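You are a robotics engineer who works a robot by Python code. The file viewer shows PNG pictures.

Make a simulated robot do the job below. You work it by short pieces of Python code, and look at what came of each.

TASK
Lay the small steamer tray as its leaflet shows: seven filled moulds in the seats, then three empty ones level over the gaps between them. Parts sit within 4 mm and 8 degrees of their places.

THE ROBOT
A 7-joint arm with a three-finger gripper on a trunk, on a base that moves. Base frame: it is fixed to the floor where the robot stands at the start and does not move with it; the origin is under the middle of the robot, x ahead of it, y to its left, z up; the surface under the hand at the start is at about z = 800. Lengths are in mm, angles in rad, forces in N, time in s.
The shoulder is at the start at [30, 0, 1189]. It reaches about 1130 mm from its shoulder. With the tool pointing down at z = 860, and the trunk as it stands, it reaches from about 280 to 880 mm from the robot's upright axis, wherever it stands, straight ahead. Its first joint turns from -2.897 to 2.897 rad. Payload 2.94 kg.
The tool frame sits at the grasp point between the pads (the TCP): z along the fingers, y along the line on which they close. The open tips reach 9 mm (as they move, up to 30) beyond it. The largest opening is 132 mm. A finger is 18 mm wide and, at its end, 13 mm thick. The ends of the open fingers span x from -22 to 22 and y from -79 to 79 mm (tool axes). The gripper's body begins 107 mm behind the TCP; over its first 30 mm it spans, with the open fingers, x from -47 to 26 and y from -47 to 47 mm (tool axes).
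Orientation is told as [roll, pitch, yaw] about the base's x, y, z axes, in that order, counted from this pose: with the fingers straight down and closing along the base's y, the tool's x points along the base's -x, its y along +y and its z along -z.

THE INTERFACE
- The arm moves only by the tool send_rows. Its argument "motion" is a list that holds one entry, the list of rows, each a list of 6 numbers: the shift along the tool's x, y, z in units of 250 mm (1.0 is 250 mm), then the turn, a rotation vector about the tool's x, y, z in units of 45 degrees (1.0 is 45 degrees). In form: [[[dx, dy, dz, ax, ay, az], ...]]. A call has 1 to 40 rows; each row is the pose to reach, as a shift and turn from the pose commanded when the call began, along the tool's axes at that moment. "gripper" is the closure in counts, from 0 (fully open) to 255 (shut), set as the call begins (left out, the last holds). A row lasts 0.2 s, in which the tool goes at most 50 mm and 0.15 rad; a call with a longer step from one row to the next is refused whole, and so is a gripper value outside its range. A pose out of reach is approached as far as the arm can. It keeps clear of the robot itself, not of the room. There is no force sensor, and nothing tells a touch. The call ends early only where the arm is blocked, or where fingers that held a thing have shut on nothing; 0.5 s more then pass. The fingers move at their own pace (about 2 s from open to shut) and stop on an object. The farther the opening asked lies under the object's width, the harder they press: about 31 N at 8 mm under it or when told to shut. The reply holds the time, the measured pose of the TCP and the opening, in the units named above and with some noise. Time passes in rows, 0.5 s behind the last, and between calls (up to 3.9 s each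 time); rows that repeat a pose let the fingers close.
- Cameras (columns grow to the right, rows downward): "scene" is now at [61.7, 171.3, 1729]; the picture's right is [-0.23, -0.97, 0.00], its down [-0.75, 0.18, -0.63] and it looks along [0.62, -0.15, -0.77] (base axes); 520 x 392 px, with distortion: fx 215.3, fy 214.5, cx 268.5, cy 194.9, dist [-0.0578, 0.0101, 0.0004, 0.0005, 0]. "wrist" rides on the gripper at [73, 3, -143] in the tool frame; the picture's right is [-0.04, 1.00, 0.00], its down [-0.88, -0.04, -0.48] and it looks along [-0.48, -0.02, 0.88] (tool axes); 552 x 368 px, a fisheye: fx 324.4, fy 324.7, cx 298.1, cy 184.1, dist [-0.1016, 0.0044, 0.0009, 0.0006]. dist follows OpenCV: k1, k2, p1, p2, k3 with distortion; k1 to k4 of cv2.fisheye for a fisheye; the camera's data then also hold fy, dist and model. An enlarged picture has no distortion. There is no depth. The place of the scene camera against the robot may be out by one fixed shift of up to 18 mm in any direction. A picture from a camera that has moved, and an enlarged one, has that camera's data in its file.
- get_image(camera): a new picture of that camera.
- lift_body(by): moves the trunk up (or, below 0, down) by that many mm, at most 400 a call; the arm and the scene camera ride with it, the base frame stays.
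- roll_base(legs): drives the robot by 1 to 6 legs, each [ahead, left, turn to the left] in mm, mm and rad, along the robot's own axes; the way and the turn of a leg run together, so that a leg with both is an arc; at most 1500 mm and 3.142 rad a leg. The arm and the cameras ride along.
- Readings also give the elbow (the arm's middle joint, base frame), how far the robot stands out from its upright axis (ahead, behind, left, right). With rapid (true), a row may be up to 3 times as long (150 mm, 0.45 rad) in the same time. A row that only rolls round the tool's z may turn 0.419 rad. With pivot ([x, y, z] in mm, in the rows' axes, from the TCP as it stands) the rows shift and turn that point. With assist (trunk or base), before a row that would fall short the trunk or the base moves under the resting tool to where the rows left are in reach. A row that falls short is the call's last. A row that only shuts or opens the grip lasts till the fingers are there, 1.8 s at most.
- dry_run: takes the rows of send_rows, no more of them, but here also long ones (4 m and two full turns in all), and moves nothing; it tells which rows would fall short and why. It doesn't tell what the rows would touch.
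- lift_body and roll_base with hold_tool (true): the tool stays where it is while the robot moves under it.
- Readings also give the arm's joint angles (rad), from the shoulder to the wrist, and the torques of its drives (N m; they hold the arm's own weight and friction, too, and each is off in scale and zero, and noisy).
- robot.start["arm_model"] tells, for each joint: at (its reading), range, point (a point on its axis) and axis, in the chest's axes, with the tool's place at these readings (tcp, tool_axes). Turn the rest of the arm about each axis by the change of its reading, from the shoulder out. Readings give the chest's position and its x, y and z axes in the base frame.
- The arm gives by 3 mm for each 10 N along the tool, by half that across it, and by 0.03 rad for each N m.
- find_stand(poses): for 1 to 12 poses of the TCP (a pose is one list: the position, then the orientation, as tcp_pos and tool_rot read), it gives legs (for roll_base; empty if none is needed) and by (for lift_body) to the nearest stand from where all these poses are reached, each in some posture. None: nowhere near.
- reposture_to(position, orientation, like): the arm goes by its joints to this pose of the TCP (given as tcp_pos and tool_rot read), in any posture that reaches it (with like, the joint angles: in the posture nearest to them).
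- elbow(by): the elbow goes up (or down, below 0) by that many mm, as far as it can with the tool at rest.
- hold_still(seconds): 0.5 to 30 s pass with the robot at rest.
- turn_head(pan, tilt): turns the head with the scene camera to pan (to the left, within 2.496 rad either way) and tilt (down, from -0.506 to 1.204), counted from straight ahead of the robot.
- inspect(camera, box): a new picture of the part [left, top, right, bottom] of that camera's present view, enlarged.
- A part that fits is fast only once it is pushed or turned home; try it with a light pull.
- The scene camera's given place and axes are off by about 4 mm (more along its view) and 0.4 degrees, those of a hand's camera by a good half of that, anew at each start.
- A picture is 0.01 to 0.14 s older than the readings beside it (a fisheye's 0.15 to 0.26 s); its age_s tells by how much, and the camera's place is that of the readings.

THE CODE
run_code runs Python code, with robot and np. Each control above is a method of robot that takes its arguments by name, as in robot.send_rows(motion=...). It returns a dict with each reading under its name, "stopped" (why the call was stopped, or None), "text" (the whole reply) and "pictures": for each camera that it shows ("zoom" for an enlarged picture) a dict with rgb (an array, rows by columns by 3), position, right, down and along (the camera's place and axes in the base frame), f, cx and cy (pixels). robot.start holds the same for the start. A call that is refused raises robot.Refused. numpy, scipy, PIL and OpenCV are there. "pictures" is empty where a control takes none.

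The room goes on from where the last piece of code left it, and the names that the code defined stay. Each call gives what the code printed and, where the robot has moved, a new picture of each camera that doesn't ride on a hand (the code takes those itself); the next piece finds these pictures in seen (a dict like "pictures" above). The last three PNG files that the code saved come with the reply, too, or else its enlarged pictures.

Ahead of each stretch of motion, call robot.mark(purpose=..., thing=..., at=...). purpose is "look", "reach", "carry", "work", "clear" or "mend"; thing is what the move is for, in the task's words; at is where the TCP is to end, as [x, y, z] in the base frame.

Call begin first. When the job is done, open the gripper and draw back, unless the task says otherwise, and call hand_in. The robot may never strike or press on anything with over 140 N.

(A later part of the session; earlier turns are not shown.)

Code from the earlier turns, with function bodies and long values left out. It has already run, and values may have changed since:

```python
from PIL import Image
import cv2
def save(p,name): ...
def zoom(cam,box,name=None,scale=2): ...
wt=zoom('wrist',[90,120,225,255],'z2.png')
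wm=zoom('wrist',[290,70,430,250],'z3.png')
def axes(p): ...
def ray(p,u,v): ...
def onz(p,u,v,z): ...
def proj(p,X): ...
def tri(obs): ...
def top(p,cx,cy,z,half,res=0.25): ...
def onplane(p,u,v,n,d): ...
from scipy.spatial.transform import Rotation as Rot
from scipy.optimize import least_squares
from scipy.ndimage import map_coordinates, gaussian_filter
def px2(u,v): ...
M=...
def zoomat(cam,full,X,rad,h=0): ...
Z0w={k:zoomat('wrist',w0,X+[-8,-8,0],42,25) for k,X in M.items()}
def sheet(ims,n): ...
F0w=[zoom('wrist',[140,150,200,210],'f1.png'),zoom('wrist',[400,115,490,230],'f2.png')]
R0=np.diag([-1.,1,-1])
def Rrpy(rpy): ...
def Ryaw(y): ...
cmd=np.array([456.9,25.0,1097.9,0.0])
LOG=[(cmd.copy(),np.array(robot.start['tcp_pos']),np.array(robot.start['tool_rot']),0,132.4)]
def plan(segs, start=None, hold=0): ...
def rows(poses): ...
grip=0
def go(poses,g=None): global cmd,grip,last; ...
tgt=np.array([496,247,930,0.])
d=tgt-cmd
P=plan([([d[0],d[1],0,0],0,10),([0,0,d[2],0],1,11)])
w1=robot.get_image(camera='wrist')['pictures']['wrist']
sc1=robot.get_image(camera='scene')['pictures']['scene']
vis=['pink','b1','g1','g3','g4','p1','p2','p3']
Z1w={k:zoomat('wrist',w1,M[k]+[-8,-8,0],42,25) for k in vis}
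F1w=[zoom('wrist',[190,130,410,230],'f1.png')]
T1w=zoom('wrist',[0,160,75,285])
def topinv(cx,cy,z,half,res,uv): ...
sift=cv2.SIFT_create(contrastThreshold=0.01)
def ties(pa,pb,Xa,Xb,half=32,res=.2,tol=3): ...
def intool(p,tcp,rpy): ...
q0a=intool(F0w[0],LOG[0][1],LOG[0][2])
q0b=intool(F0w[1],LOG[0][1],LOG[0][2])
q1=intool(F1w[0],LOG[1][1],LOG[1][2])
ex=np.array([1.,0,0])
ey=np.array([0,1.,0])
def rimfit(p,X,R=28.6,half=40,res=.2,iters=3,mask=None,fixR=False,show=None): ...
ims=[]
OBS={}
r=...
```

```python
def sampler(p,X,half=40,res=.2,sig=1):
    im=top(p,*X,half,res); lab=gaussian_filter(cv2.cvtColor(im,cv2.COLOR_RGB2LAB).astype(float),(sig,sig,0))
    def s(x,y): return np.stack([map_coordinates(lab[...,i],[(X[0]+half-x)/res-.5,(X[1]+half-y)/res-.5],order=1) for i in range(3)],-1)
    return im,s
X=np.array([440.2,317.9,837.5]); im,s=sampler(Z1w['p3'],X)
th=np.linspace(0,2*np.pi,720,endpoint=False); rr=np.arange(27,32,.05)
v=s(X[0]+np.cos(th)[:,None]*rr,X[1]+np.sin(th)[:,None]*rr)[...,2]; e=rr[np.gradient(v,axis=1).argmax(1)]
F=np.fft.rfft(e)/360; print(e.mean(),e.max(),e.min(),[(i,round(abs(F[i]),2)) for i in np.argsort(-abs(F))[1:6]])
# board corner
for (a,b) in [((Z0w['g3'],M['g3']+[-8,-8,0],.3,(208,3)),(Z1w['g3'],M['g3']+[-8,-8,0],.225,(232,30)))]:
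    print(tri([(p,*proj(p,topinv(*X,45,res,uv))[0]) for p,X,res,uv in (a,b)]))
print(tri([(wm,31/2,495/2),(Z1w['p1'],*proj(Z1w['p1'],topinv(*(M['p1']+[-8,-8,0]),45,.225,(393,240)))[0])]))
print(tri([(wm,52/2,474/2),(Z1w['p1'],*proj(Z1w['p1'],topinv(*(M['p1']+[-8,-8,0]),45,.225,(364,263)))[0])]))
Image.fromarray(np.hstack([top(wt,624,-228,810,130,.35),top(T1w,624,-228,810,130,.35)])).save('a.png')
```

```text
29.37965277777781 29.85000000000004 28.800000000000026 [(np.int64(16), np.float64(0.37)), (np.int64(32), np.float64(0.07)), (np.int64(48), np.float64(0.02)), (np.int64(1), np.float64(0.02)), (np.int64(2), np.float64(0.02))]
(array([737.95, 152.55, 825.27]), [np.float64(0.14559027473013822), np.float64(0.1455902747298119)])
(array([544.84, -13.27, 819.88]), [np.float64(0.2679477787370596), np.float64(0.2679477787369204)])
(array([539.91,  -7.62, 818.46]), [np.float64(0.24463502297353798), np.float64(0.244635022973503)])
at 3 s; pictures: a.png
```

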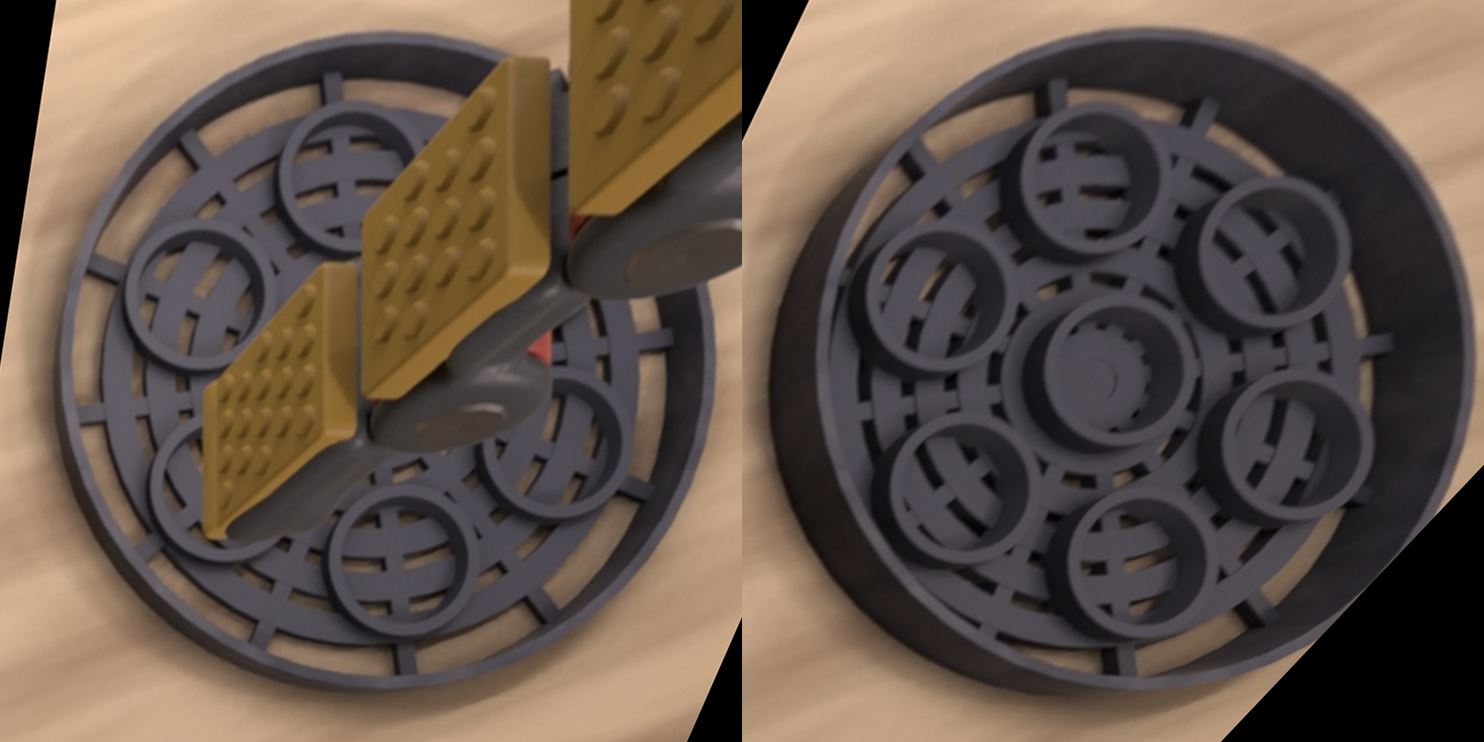

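```python
from scipy.optimize import minimize
def rimfit(p,X,search=5,show=None,R=29.38,wall=1.9,free=False):
    X=np.array(X,float); half=42;res=.2; im,s=sampler(p,X,half,res,1.2)
    th=np.linspace(0,2*np.pi,256,endpoint=False); C,S=np.cos(th),np.sin(th)
    def sc(q,w=.4,amp=.37):
        r=R+(q[3] if len(q)>3 else 0)+amp*np.cos(16*th+q[2]); t=0
        for r0,wt_ in((r,1),(r-wall,.5)):
            g=np.linalg.norm(s(q[0]+C*(r0+w),q[1]+S*(r0+w))-s(q[0]+C*(r0-w),q[1]+S*(r0-w)),axis=1); t+=wt_*np.sqrt(g+1).mean()
        return -t
    g=np.arange(-search,search+.1,.5); cand=sorted((sc([X[0]+a,X[1]+b,0],.6,0),a,b) for a in g for b in g)[:3]
    best=None
    for _,a,b in cand:
        ph=min(np.linspace(0,2*np.pi,8,endpoint=False),key=lambda f:sc([X[0]+a,X[1]+b,f])); x0=np.array([X[0]+a,X[1]+b,ph]+([0] if free else []))
        f=minimize(sc,x0,method='Nelder-Mead',options={'initial_simplex':np.vstack([x0,x0+.4*np.eye(len(x0))]),'xatol':.02,'fatol':1e-3})
        if best is None or f.fun<best.fun: best=f
    q=best.x
    if show is not None:
        im=im.copy(); r=R+(q[3] if free else 0)+.37*np.cos(16*th+q[2])
        pts=np.c_[(X[1]+half-q[1]-S*r)/res-.5,(X[0]+half-q[0]-C*r)/res-.5]; cv2.polylines(im,[(pts*16).astype(np.int32)],True,(0,255,255),1,cv2.LINE_AA,4); show.append(im)
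    c=np.r_[q[:2],X[2]]; return c,(R+q[3] if free else R),proj(p,c)
ims=[];OBS={};MP={}
for k in M:
    OBS[k]=[]
    for Z in (Z0w,Z1w):
        if k in Z and not(k=='g4' and Z is Z0w):
            c,r,uv=rimfit(Z[k],M[k]+[-8,-7,-2.5],show=ims,search=3); OBS[k].append((Z[k],*uv)); print(k,c); MP[k]=c
    if len(OBS[k])>1: print('   ',tri(OBS[k])); MP[k]=tri(OBS[k])[0]
sheet(ims,5).resize((1680,1344)).save('a.png')
def ringfit(p,X,search=3,show=None,Ri=22.3,Ro=26.2,free=True):
    X=np.array(X,float); half=36;res=.2; im,s=sampler(p,X,half,res,1.2)
    th=np.linspace(0,2*np.pi,180,endpoint=False); C,S=np.cos(th),np.sin(th)
    def sc(q,w=.5):
        t=0
        for r0,sg in(((q[2] if len(q)>2 else Ri),1),((q[3] if len(q)>2 else Ro),-1)):
            g=sg*(s(q[0]+C*(r0+w),q[1]+S*(r0+w))-s(q[0]+C*(r0-w),q[1]+S*(r0-w)))[:,0]; t+=np.tanh(g/15).mean()
        return -t
    g=np.arange(-search,search+.1,.5); _,a,b=min((sc([X[0]+a,X[1]+b],.8),a,b) for a in g for b in g)
    x0=np.array([X[0]+a,X[1]+b]+([Ri,Ro] if free else []))
    q=minimize(sc,x0,method='Nelder-Mead',options={'initial_simplex':np.vstack([x0,x0+.4*np.eye(len(x0))]),'xatol':.02,'fatol':1e-4}).x
    if not free: q=np.r_[q,Ri,Ro]
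    if show is not None:
        im=im.copy()
        for r in q[2:]:
            pts=np.c_[(X[1]+half-q[1]-S*r)/res-.5,(X[0]+half-q[0]-C*r)/res-.5]; cv2.polylines(im,[(pts*16).astype(np.int32)],True,(0,255,255),1,cv2.LINE_AA,4)
        show.append(im)
    c=np.r_[q[:2],X[2]]; return c,q[2:],proj(p,c)
TC=np.array([623.5,-229,810.5]); A0=8.4; SP=67.5
def seat(a,z=None,rad=None): return np.array([TC[0]+(rad or SP)*np.cos(np.radians(A0+a)),TC[1]+(rad or SP)*np.sin(np.radians(A0+a)),TC[2] if z is None else z])
ims=[];SO={}
for a in (0,60,120,180,240,300,'c'):
    SO[a]=[]
    for p in (wt,T1w):
        if p is wt and a in(300,'c'): continue
        c,r,uv=ringfit(p,TC if a=='c' else seat(a),show=ims); SO[a].append((p,*uv)); print(a,c,r)
    if len(SO[a])>1: print('    ',tri(SO[a]))
sheet(ims,4).save('b.png')
```

```text
pink [497.54 248.33 837.5 ]
pink [497.02 248.62 837.5 ]
    (array([497.48, 248.63, 836.84]), [np.float64(0.2355972502380191), np.float64(0.23559725023794031)])
b1 [525.3  352.51 837.5 ]
b1 [524.86 352.68 837.5 ]
    (array([525.46, 353.16, 836.57]), [np.float64(0.1716327600317506), np.float64(0.17163276003156858)])
b2 [372.92 261.87 837.5 ]
g1 [486.85 123.37 837.5 ]
g1 [486.28 123.8  837.5 ]
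    (array([486.71, 123.48, 836.95]), [np.float64(0.2706478358511837), np.float64(0.2706478358512845)])
g2 [611.75 109.8  837.5 ]
g3 [679.72 165.77 837.5 ]
g3 [679.55 165.39 837.5 ]
    (array([679.27, 165.55, 837.92]), [np.float64(0.12640313078491205), np.float64(0.12640313078475449)])
g4 [622.24 234.86 837.5 ]
p1 [543.76  54.07 837.5 ]
p1 [543.2   54.34 837.5 ]
    (array([543.62,  54.05, 837.21]), [np.float64(0.23822157069721625), np.float64(0.2382215706972097)])
p2 [550.79 182.02 837.5 ]
p2 [550.31 182.07 837.5 ]
    (array([550.65, 182.02, 837.3 ]), [np.float64(0.209834663264588), np.float64(0.20983466326442107)])
p3 [440.56 317.57 837.5 ]
p3 [440.15 317.9  837.5 ]
    (array([440.43, 318.05, 836.87]), [np.float64(0.22687601786956813), np.float64(0.22687601786963646)])
0 [ 691.99 -222.12  810.5 ] [22.45 26.44]
0 [ 691.52 -221.2   810.5 ] [22.19 26.47]
     (array([ 692.38, -222.53,  809.79]), [np.float64(0.09964486853861909), np.float64(0.09964486853877255)])
60 [ 650.99 -168.13  810.5 ] [22.32 26.3 ]
60 [ 650.27 -167.35  810.5 ] [22.23 26.52]
     (array([ 651.07, -168.39,  809.92]), [np.float64(0.23710740269459232), np.float64(0.23710740269465827)])
120 [ 583.94 -177.2   810.5 ] [22.56 26.59]
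120 [ 582.99 -175.46  810.5 ] [22.24 26.38]
     (array([ 584.21, -177.83,  809.14]), [np.float64(0.332432796524423), np.float64(0.3324327965245071)])
180 [ 557.77 -239.3   810.5 ] [22.25 26.35]
180 [ 557.04 -237.57  810.5 ] [22.21 26.35]
     (array([ 558.  , -240.06,  809.24]), [np.float64(0.2715444625957071), np.float64(0.2715444625956353)])
240 [ 599.05 -292.96  810.5 ] [22.25 26.46]
240 [ 598.19 -291.52  810.5 ] [22.23 26.41]
     (array([ 599.16, -293.59,  809.59]), [np.float64(0.3107438089677776), np.float64(0.31074380896761267)])
300 [ 665.51 -283.48  810.5 ] [22.19 26.52]
c [ 624.24 -229.51  810.5 ] [22.2  26.47]
at 3 s; pictures: a.png, b.png
```

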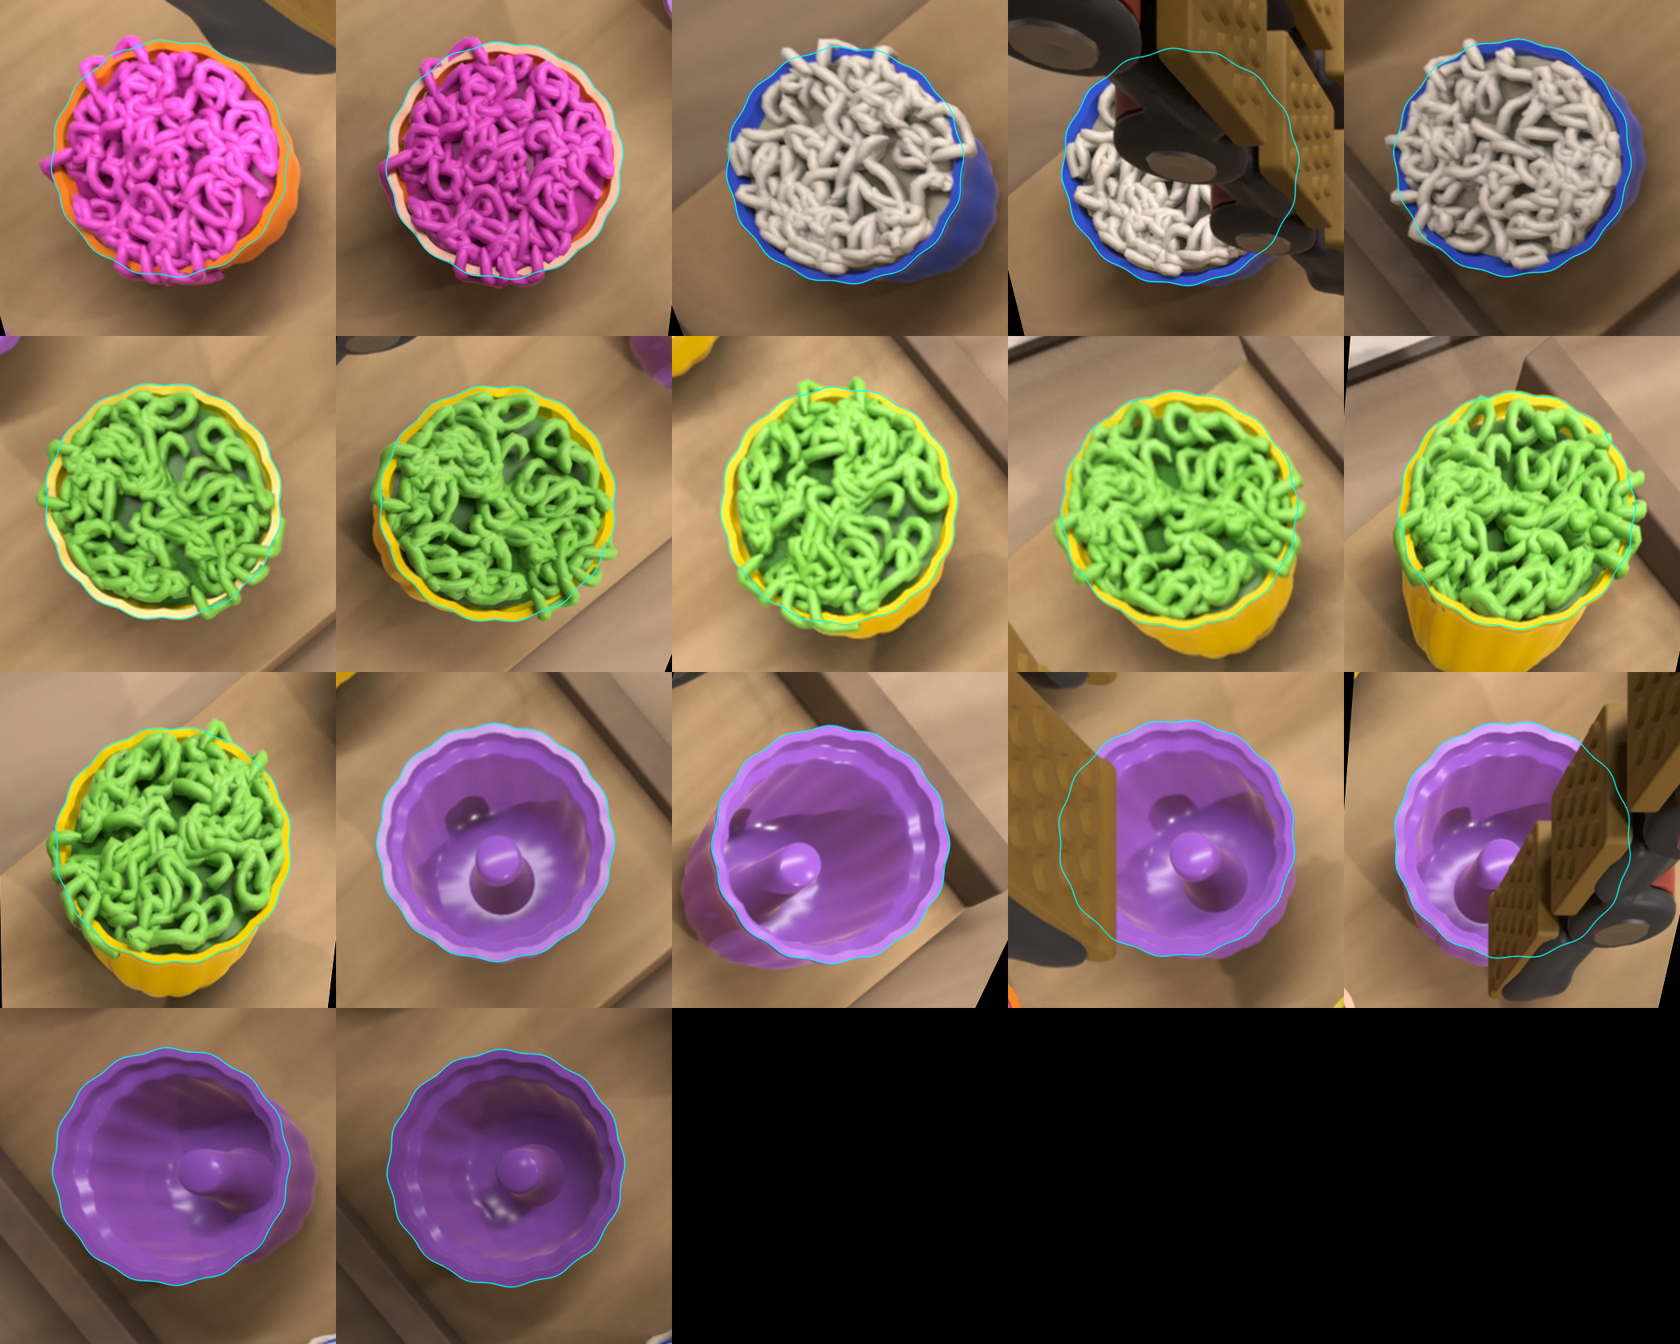

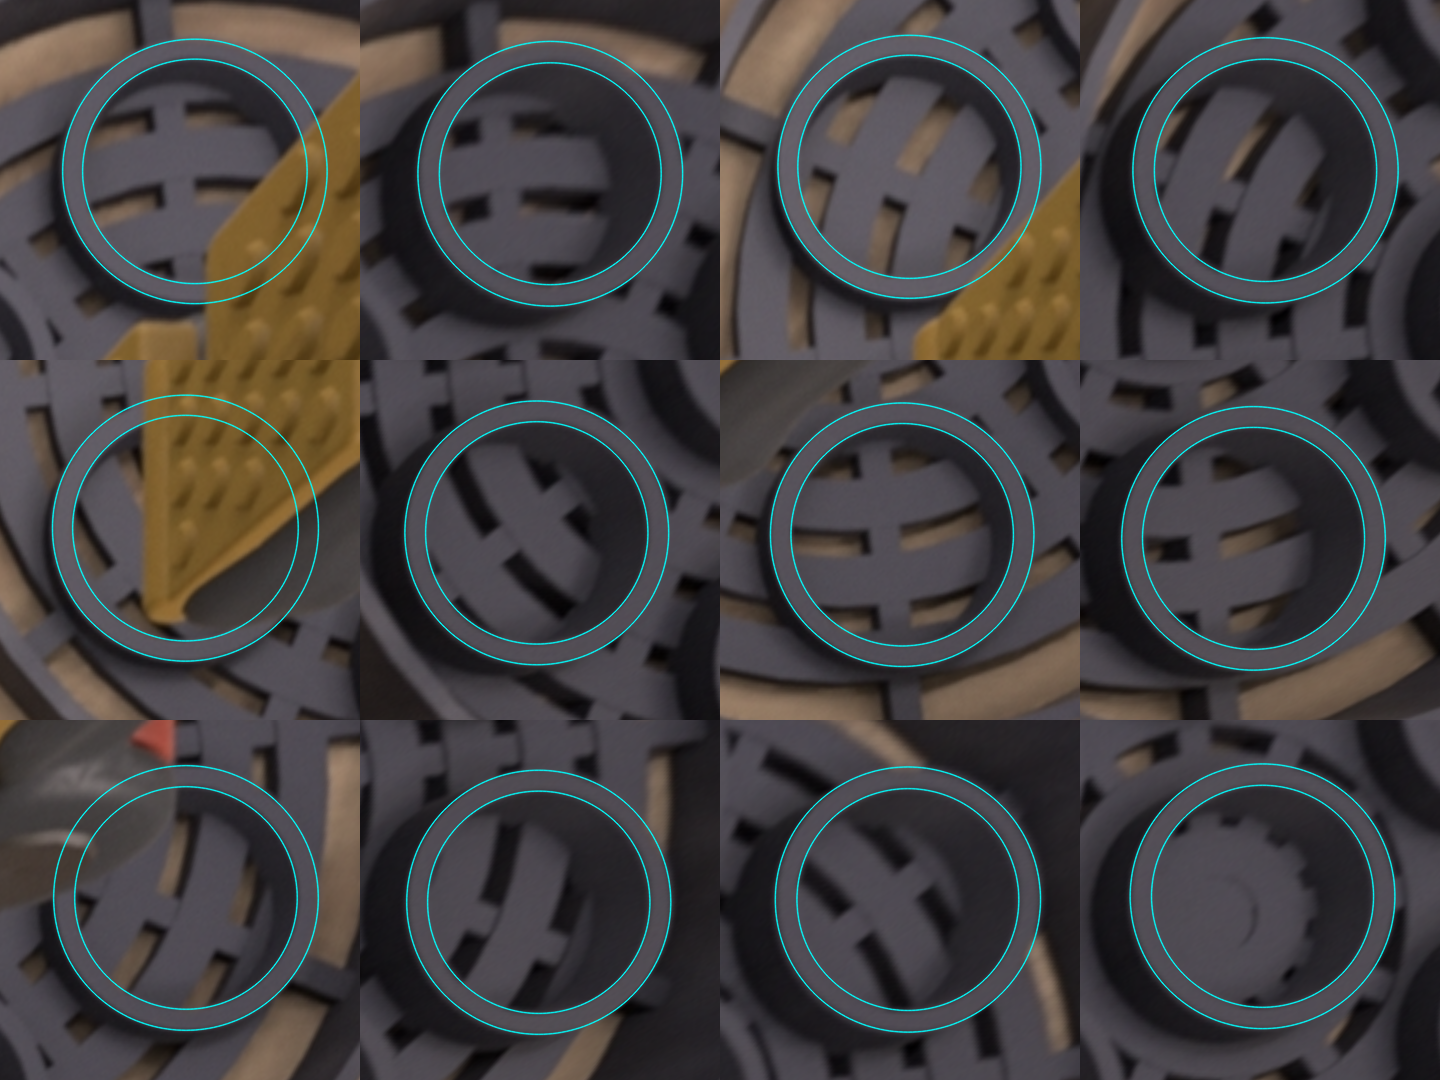

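```python
def sweep(pa,pb,x,y,zs,half=20,res=.4,hp=8,mask=None):
    out=[]
    for z in zs:
        f=lambda p:(lambda g:gaussian_filter(g,1.5)-gaussian_filter(g,hp))(np.log(top(p,x,y,z,half,res).astype(float).mean(2)+5))
        a,b=f(pa),f(pb)
        m=3; cc=cv2.matchTemplate(a.astype(np.float32),b[m:-m,m:-m].astype(np.float32),cv2.TM_CCOEFF_NORMED); out.append(cc[2:5,2:5].max())
    i=int(np.argmax(out)); return zs[i],round(float(out[i]),2),np.round(out[::4],2)
B1=zoom('wrist',[70,70,270,270]); 
zs=np.arange(796,820,.5)
for x,y in [(555,118),(490,185),(450,170)]: print('board',sweep(wm,B1,x,y,zs,half=16))
for x,y in [(625,-145),(545,-195),(550,-280),(640,-320)]: print('floor',sweep(wt,T1w,x,y,zs,half=12,res=.3))
print('table',sweep(wt,T1w,520,-130,np.arange(790,810,.5),half=20))
ims=[]
for k in('g3','g4','p1'):
    p=zoomat('wrist',w1,MP[k],40,35); im=cv2.resize(p['rgb'],None,fx=1.5,fy=1.5,interpolation=cv2.INTER_CUBIC)
    th=np.linspace(0,2*np.pi,100)
    for (r,z,col) in [(20,812,(255,0,0)),(20,808,(0,0,255))]:
        uv=proj(p,np.c_[MP[k][0]+r*np.cos(th),MP[k][1]+r*np.sin(th),np.full(100,z)]); cv2.polylines(im,[(((uv+.5)*1.5-.5)*16).astype(np.int32)],True,col,1,cv2.LINE_AA,4)
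    ims.append(im)
sheet(ims,2).save('a.png')
Image.fromarray(np.hstack([top(wm,520,90,810,120,.3),top(B1,520,90,810,120,.3)])).save('b.png')
```

```text
board (np.float64(812.0), 0.18, array([ 0.04, -0.02, -0.05, -0.01,  0.04,  0.1 ,  0.15,  0.18,  0.18,  0.18,  0.18,  0.13], dtype=float32))
board (np.float64(808.5), 0.97, array([-0.26, -0.13,  0.03,  0.25,  0.53,  0.81,  0.97,  0.97,  0.92,  0.74,  0.47,  0.24], dtype=float32))
board (np.float64(810.0), 0.2, array([0.11, 0.12, 0.13, 0.14, 0.16, 0.18, 0.2 , 0.2 , 0.2 , 0.18, 0.15, 0.11], dtype=float32))
floor (np.float64(804.0), 0.36, array([-0.03, -0.  ,  0.07,  0.2 ,  0.36,  0.03,  0.14,  0.29, -0.1 , -0.35, -0.1 ,  0.  ], dtype=float32))
floor (np.float64(803.5), 0.68, array([-0.02, -0.25,  0.03,  0.47,  0.66, -0.01, -0.21, -0.11, -0.06,  0.03,  0.04, -0.03], dtype=float32))
floor (np.float64(803.5), 0.35, array([ 0.  ,  0.14,  0.06,  0.14,  0.34, -0.16, -0.04, -0.01, -0.14,  0.07,  0.22,  0.1 ], dtype=float32))
floor (np.float64(803.5), 0.72, array([-0.01,  0.07, -0.18,  0.07,  0.71,  0.05, -0.12,  0.09,  0.07,  0.  ,  0.06,  0.07], dtype=float32))
table (np.float64(800.5), 0.97, array([-0.  ,  0.21,  0.45,  0.69,  0.9 ,  0.97,  0.94,  0.86,  0.67,  0.24], dtype=float32))
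at 3 s; pictures: a.png, b.png
```

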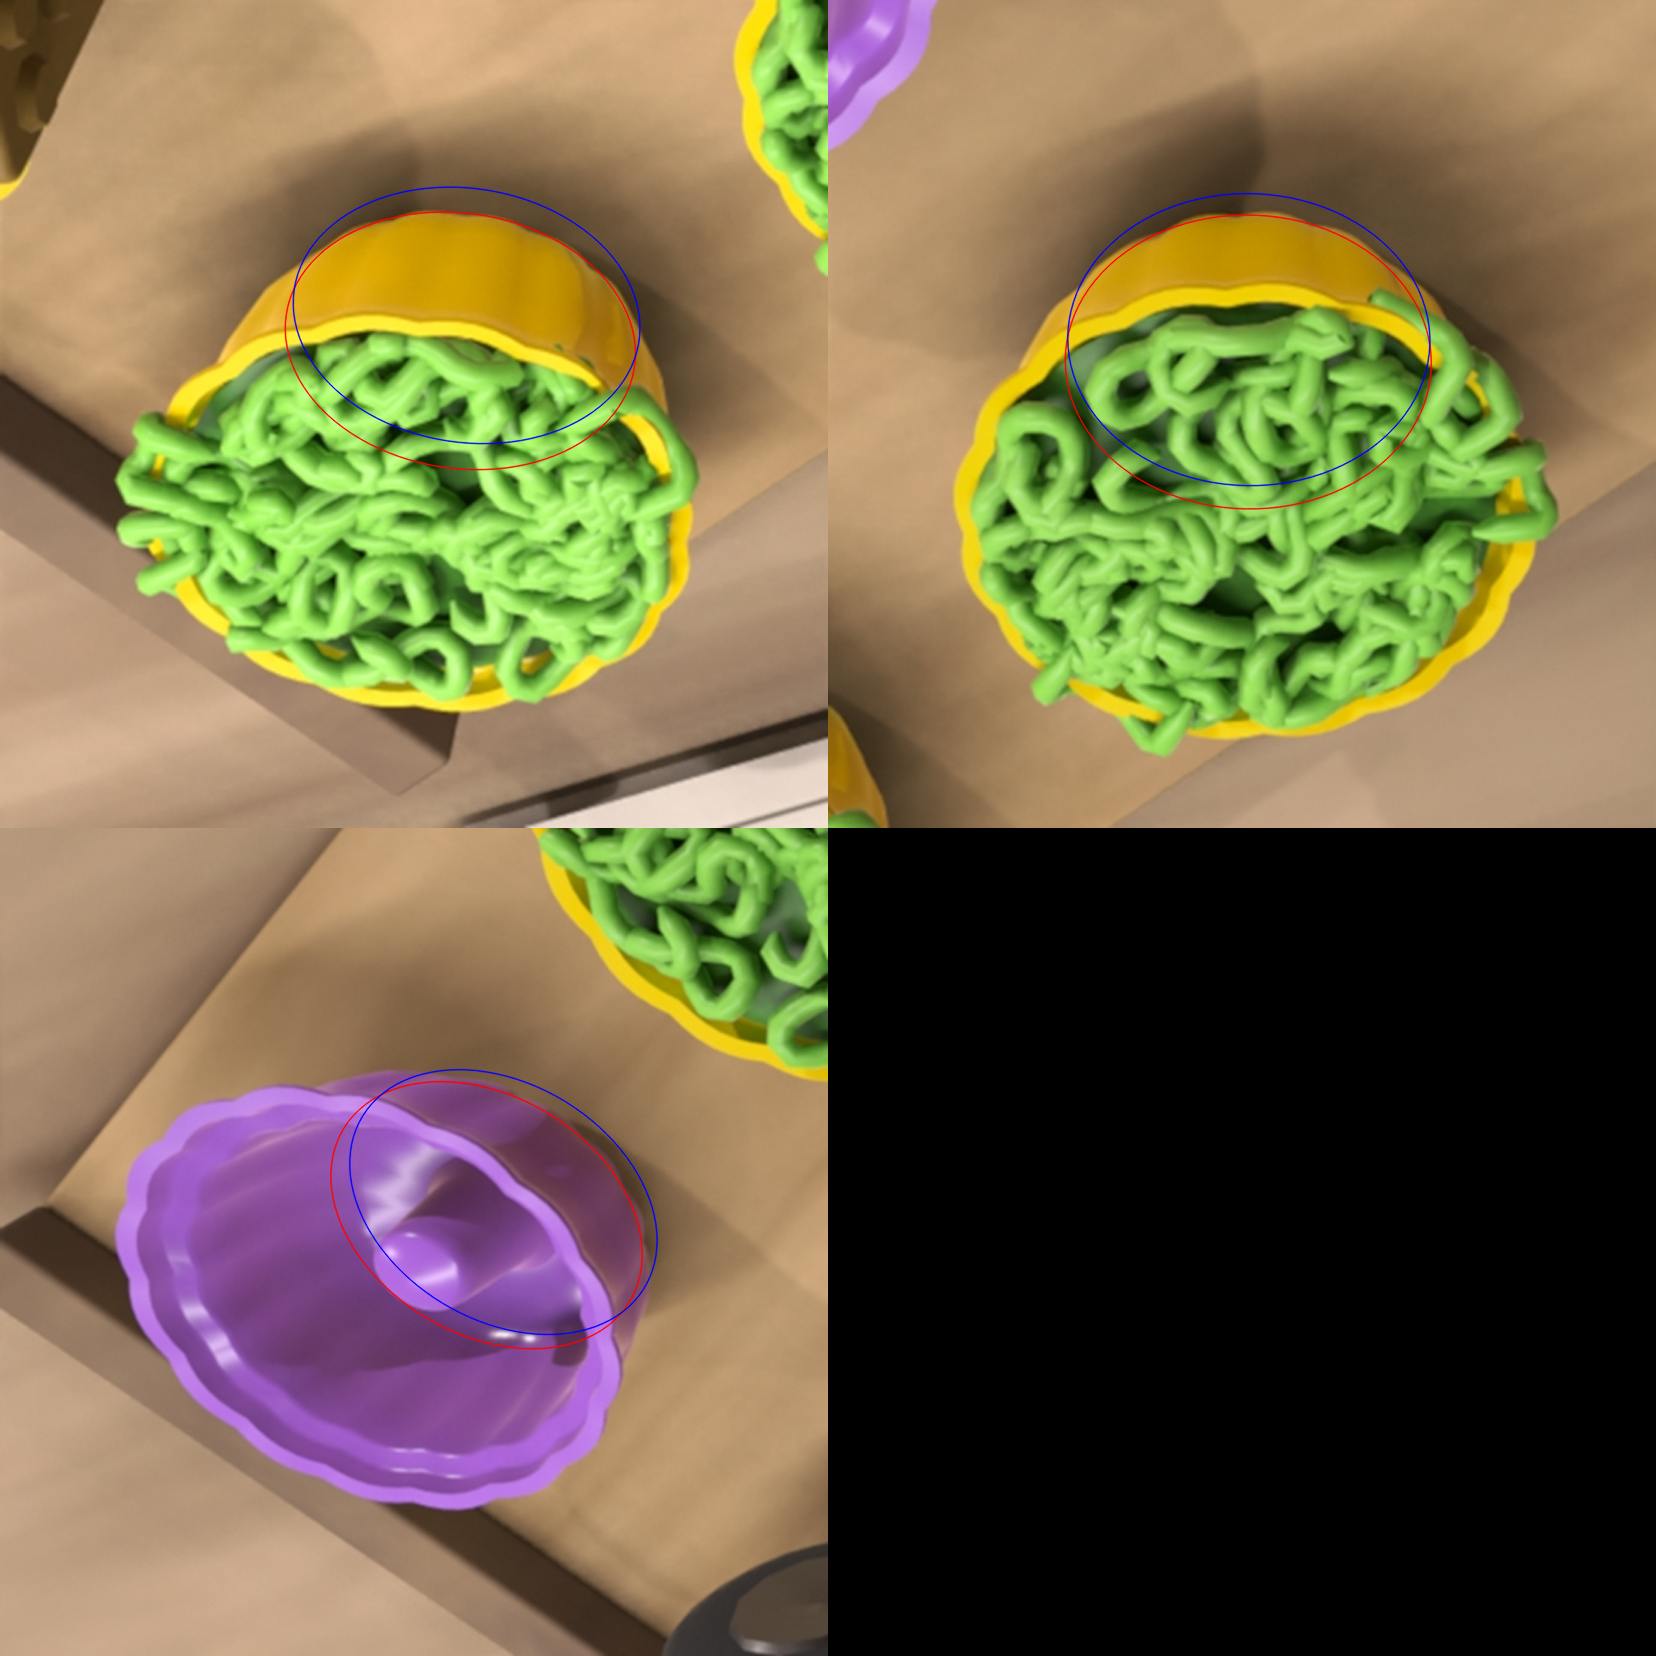

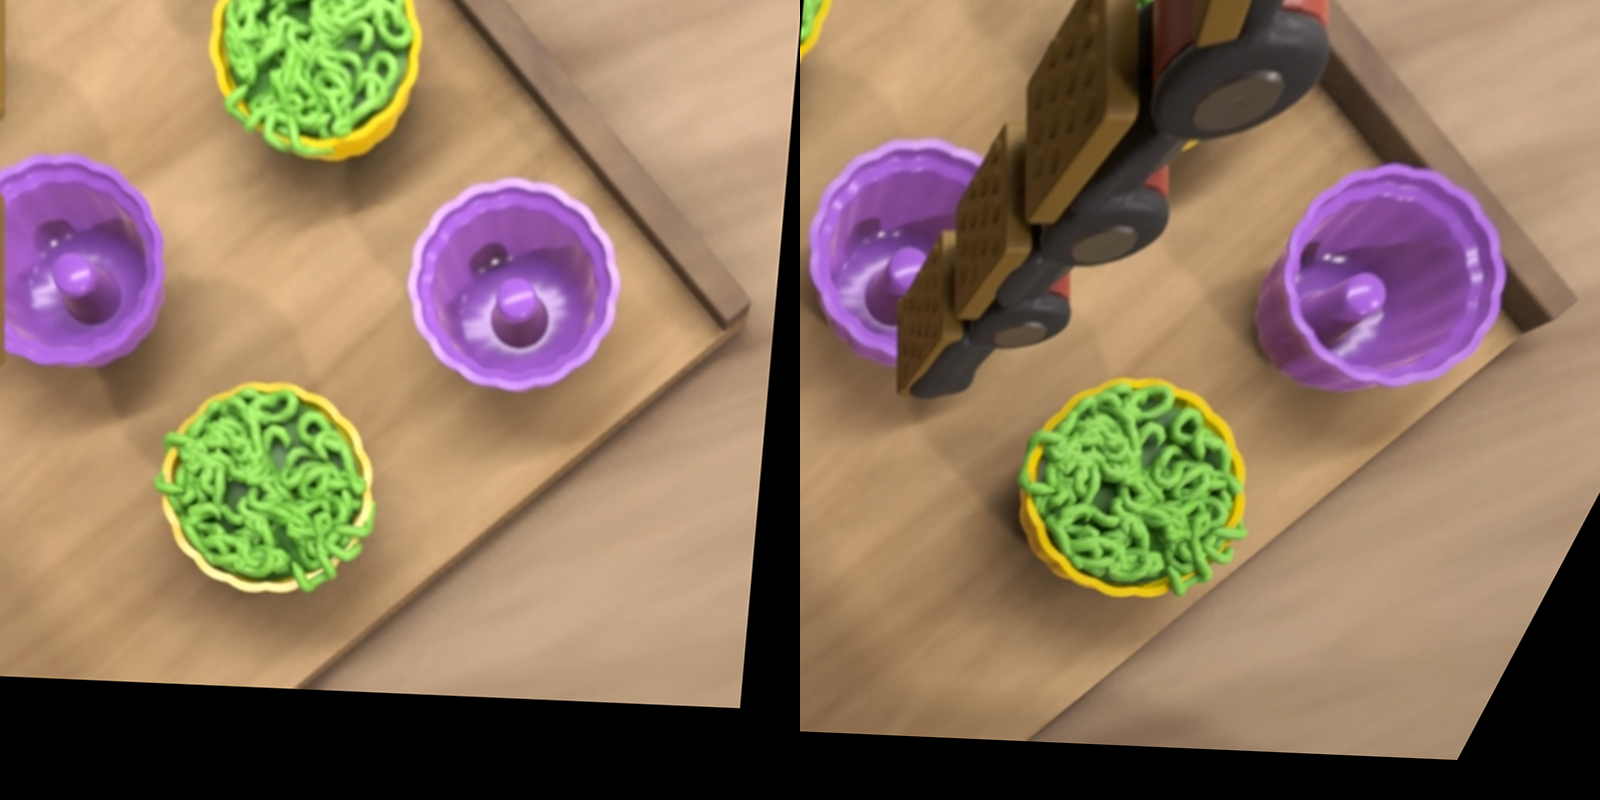

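```python
Rct=(axes(q0a)+axes(q1))/2; u_,s_,v_=np.linalg.svd(Rct); Rct=u_@v_   # rows: camera axes in tool
CAM=np.array([74.7,2.5,-143.3])
def camtool(p):
    R=axes(p).T@Rct; return np.array(p['position'])-R@CAM,R
def wrist():
    global W,tcpc,Rc_
    W=robot.get_image(camera='wrist')['pictures']['wrist']; tcpc,Rc_=camtool(W)
    print('  cam tcp',tcpc,'err',tcpc-cmd[:3],'rpy(mrad)',(Rot.from_matrix(Rc_@R0).as_euler('xyz')-[0,0,cmd[3]])*1000); return W
wrist()
def descend(t,n=5):
    d=np.array(t,float)-cmd
    return go(plan([([d[0],d[1],0,d[3]],0,max(2,n-2)),([0,0,d[2],0],0,n)]))
t=np.r_[np.array([497.3,248.6,857])-(tcpc-cmd[:3]),0]
robot.mark(purpose='reach',thing='pink filled mould',at=t[:3].tolist())
descend(t); wrist()
p=zoomat('wrist',W,MP['pink'],60); print(rimfit(p,MP['pink'],free=True,search=2)); save(p,'a.png')
go([cmd.copy()],151); wrist()
p=zoomat('wrist',W,MP['pink'],50); print(rimfit(p,MP['pink'],free=True,search=2)); Image.fromarray(p['rgb']).resize((1104,1104),Image.LANCZOS).save('b.png'); G1=p
_=zoom('scene',[205,225,250,265],'c.png')
```

```text
cam tcp [495.28 245.62 929.9 ] err [-0.72 -1.38 -0.1 ] rpy(mrad) [-5.16  2.92  0.86]
t 4.9 cmd [498.02 249.98 857.1 ] 0.0 tcp [496.4, 248.1, 858.3] [-0.003, -0.001, 0.001] gap 80.1 stopped None elbow [296.8, 143.0, 1483.8]
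  cam tcp [496.67 249.83 857.49] err [-1.35 -0.15  0.39] rpy(mrad) [-1.34 -1.17  0.29]
(array([496.05, 249.87, 836.84]), np.float64(29.217795304325254), array([281.22, 311.79]))
t 6.4 cmd [498.02 249.98 857.1 ] 0.0 tcp [496.8, 248.4, 858.8] [-0.005, 0.001, 0.001] gap 57.2 stopped None elbow [296.8, 143.0, 1483.8]
  cam tcp [498.21 249.27 857.61] err [ 0.19 -0.7   0.51] rpy(mrad) [-5.77  1.37  1.34]
(array([498.05, 249.14, 836.84]), np.float64(29.198510820550496), array([278.62, 312.89]))
at 6 s; pictures: scene, a.png, b.png, c.png
```

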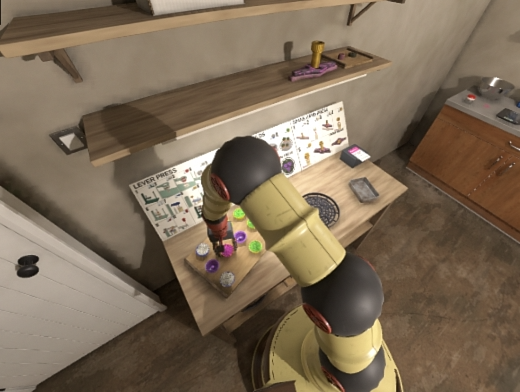

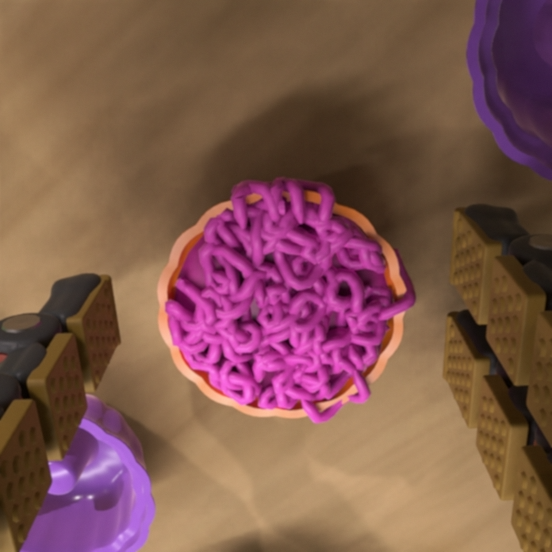

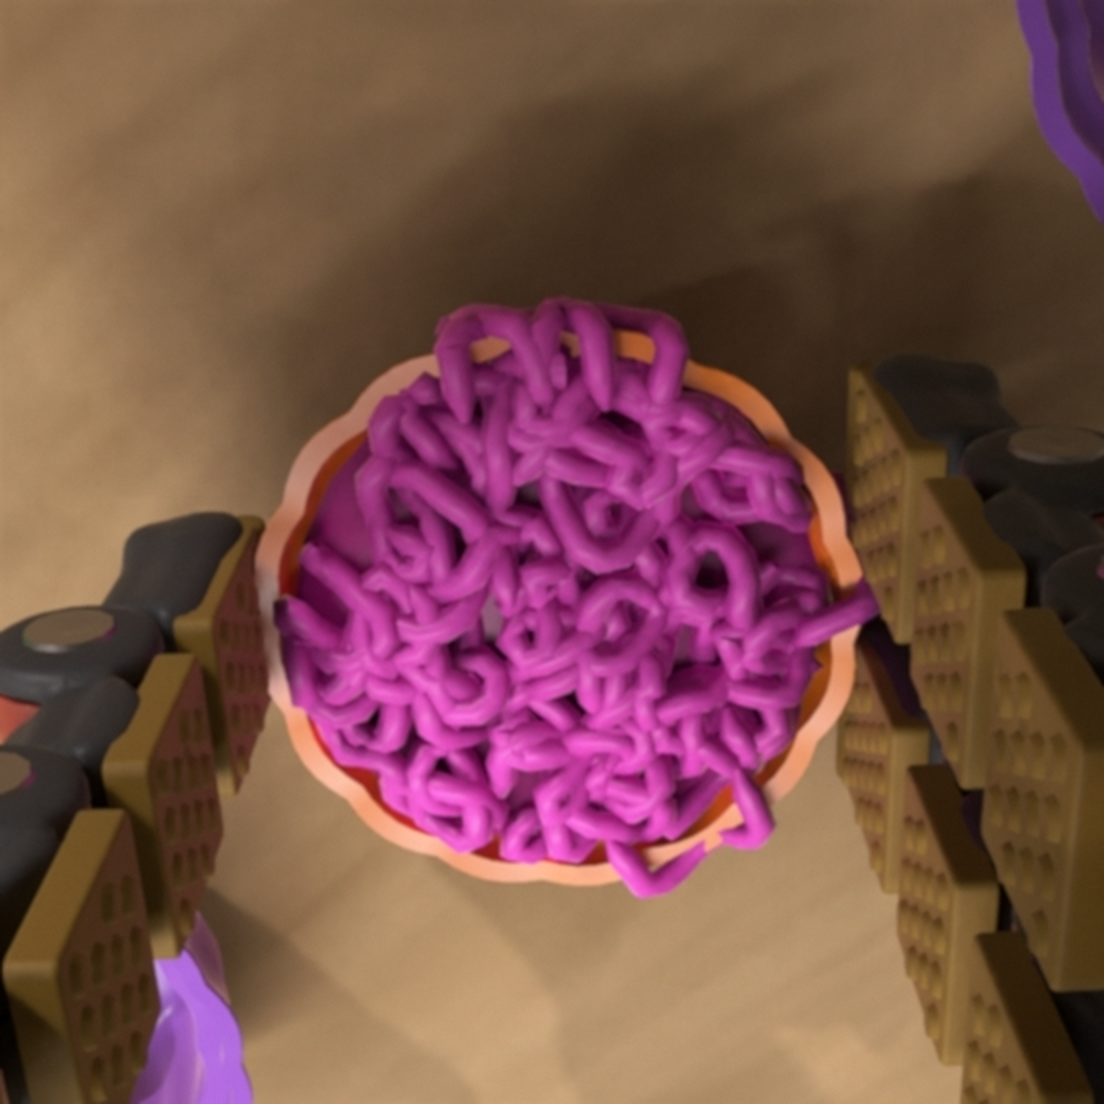

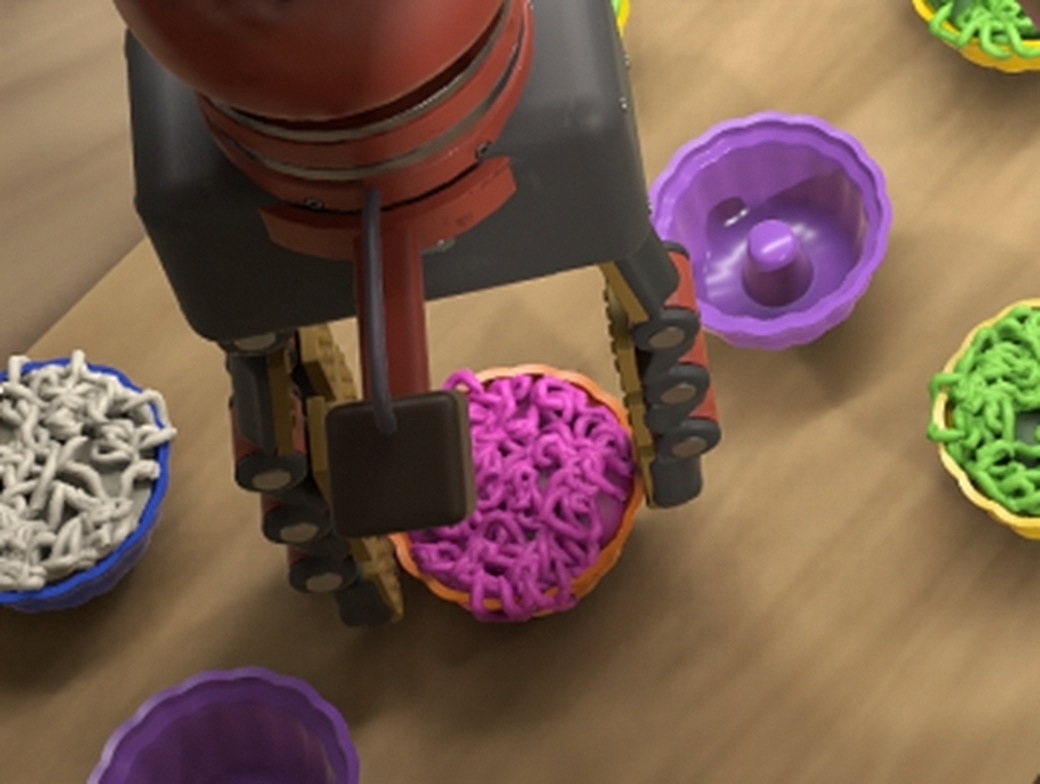

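```python
La=zoom('scene',[268,118,308,152],'a.png'); Lb=zoom('scene',[272,147,306,181],'b.png'); _=zoom('scene',[292,186,346,234],'c.png')
```

```text
at 6 s; pictures: a.png, b.png, c.png
```

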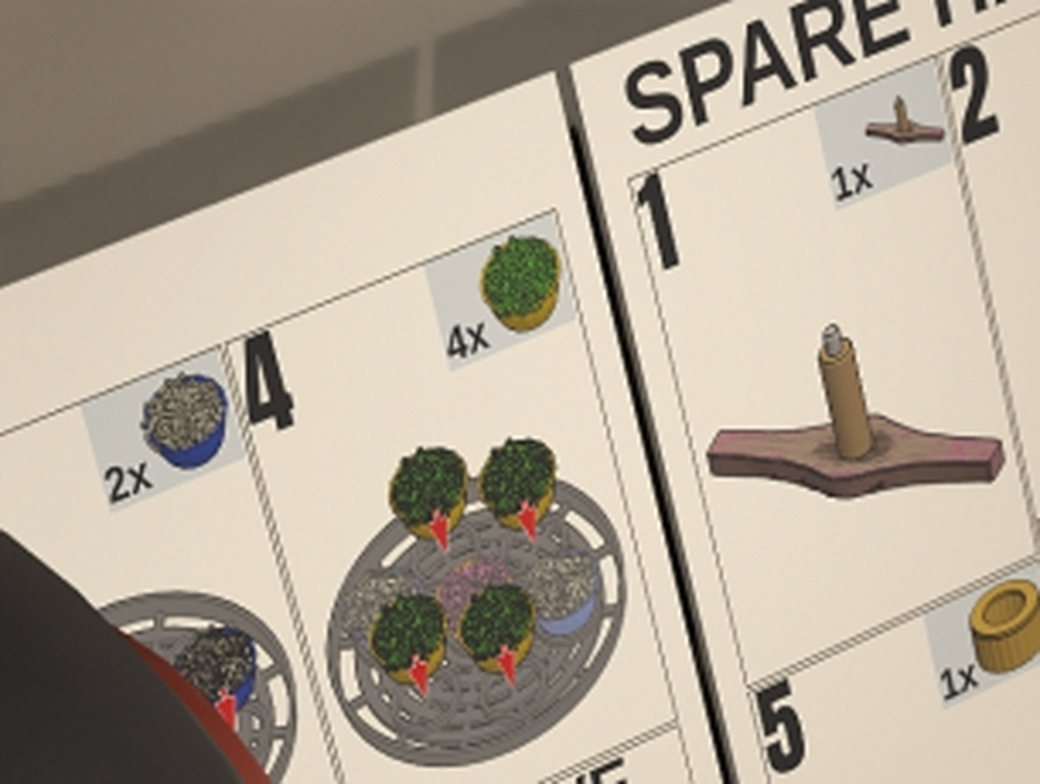

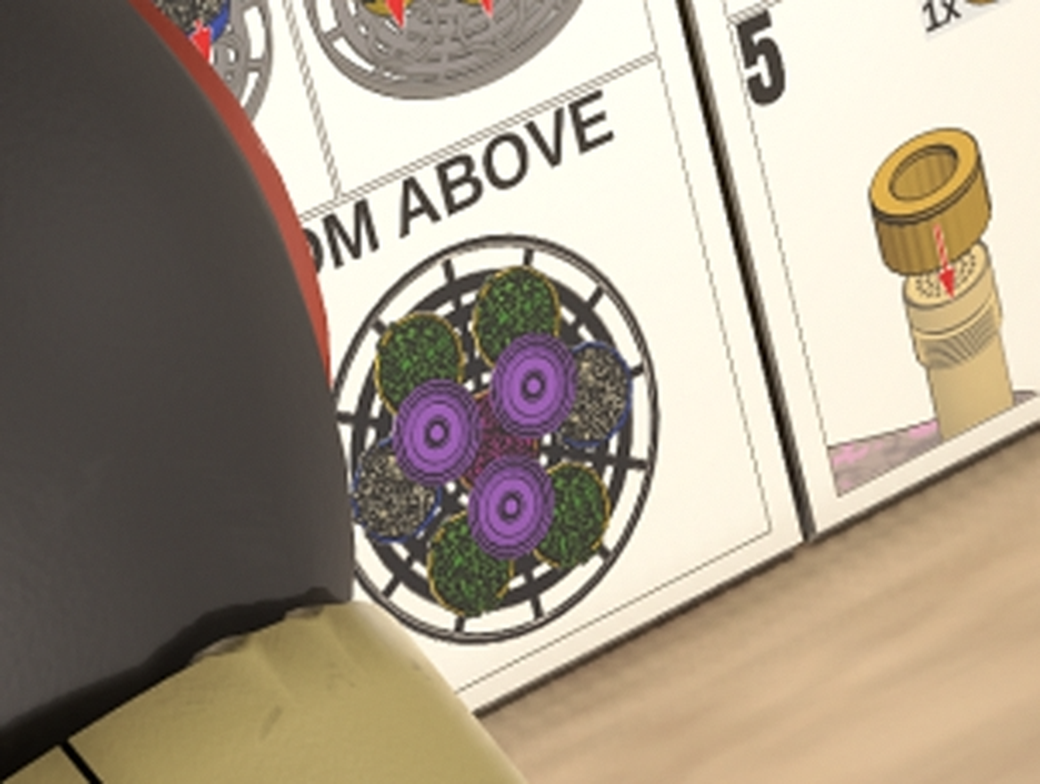

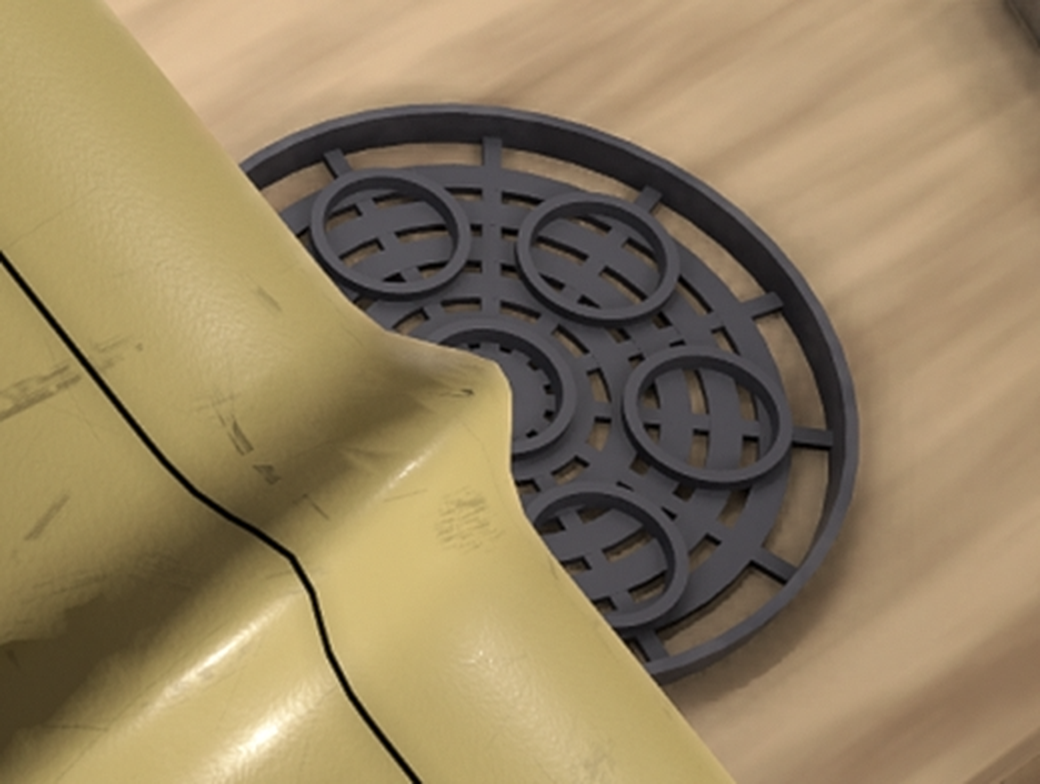

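```python
TC=np.array([625.1,-231.1,809.6]); A0=7.45; SP=67.8
def travel(t,ztop,g=None,up=4,lead=2.3,down=5):
    t=np.array(t,float); d=t-cmd
    n=max(4,np.hypot(*d[:2])*np.pi/2/47,abs(d[3])*np.pi/2/.14); N=np.ceil(lead+n); n=N-lead
    P=plan([([0,0,ztop-cmd[2],0],0,up),([d[0],d[1],0,d[3]],lead,n),([0,0,t[2]-ztop,0],N-down,down)])
    return go(P,g)
def held(show=None):
    # rim centre of the held mould in the tool frame, depth from its known radius
    X=tcpc+Rc_@[0,0,20.5]; p=zoomat('wrist',W,X,45); c,r,uv=rimfit(p,X,free=True,search=2.5,show=show)
    o=np.array(p['position']); c=o+(c-o)*29.25/r; return c,Rc_.T@(c-tcpc)
def trayfit(al,show=None):
    pts=[];nom=[]
    for a in al:
        X=TC if a=='c' else seat(a); c,r,uv=ringfit(zoomat('wrist',W,X,36),X,show=show,Ri=22.25,Ro=26.45,free=False); pts.append(c[:2]); nom.append((X-TC)[:2])
    z=np.array(pts)@[1,1j]; w=np.array(nom)@[1,1j]; A=np.c_[np.ones(len(w)),w]; q=np.linalg.lstsq(A,z,rcond=None)[0]
    o=np.array(W['position']); c=np.array([q[0].real,q[0].imag,TC[2]]); c3=o+(c-o)/abs(q[1])
    print('  tray',c,'by scale',c3,'turn deg',round(np.degrees(np.angle(q[1])),2),'res',abs(A@q-z)); return c3,np.angle(q[1])
print(held())
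robot.mark(purpose='carry',thing='pink filled mould to the centre seat',at=[625.1,-231.1,852])
travel([625.5,-231.1,880,0],917); wrist(); ims=[]
print(held(ims)); Image.fromarray(ims[0]).save('b.png')
Image.fromarray(W['rgb']).resize((1104,736),Image.LANCZOS).save('w.png')
ims=[]; trayfit([120,180,240,0],ims); sheet(ims,4).save('a.png')
```

```text
(array([498.22, 249.14, 836.5 ]), array([-0.04, -0.01, 21.11]))
t 11.3 cmd [ 625.5 -231.1  880. ] 0.0 tcp [624.5, -232.5, 880.7] [-0.003, 0.001, 0.001] gap 57.2 stopped None elbow [346.9, -124.7, 1446.5]
  cam tcp [ 624.77 -232.39  880.14] err [-0.73 -1.29  0.14] rpy(mrad) [-5.22  2.34  0.74]
(array([ 624.75, -232.53,  859.19]), array([-0.04, -0.03, 20.96]))
  tray [ 627.11 -231.96  809.6 ] by scale [ 627.57 -231.98  808.32] turn deg 0.03 res [0.19 0.05 0.13 0.16]
at 11 s; pictures: scene, b.png, w.png, a.png
```

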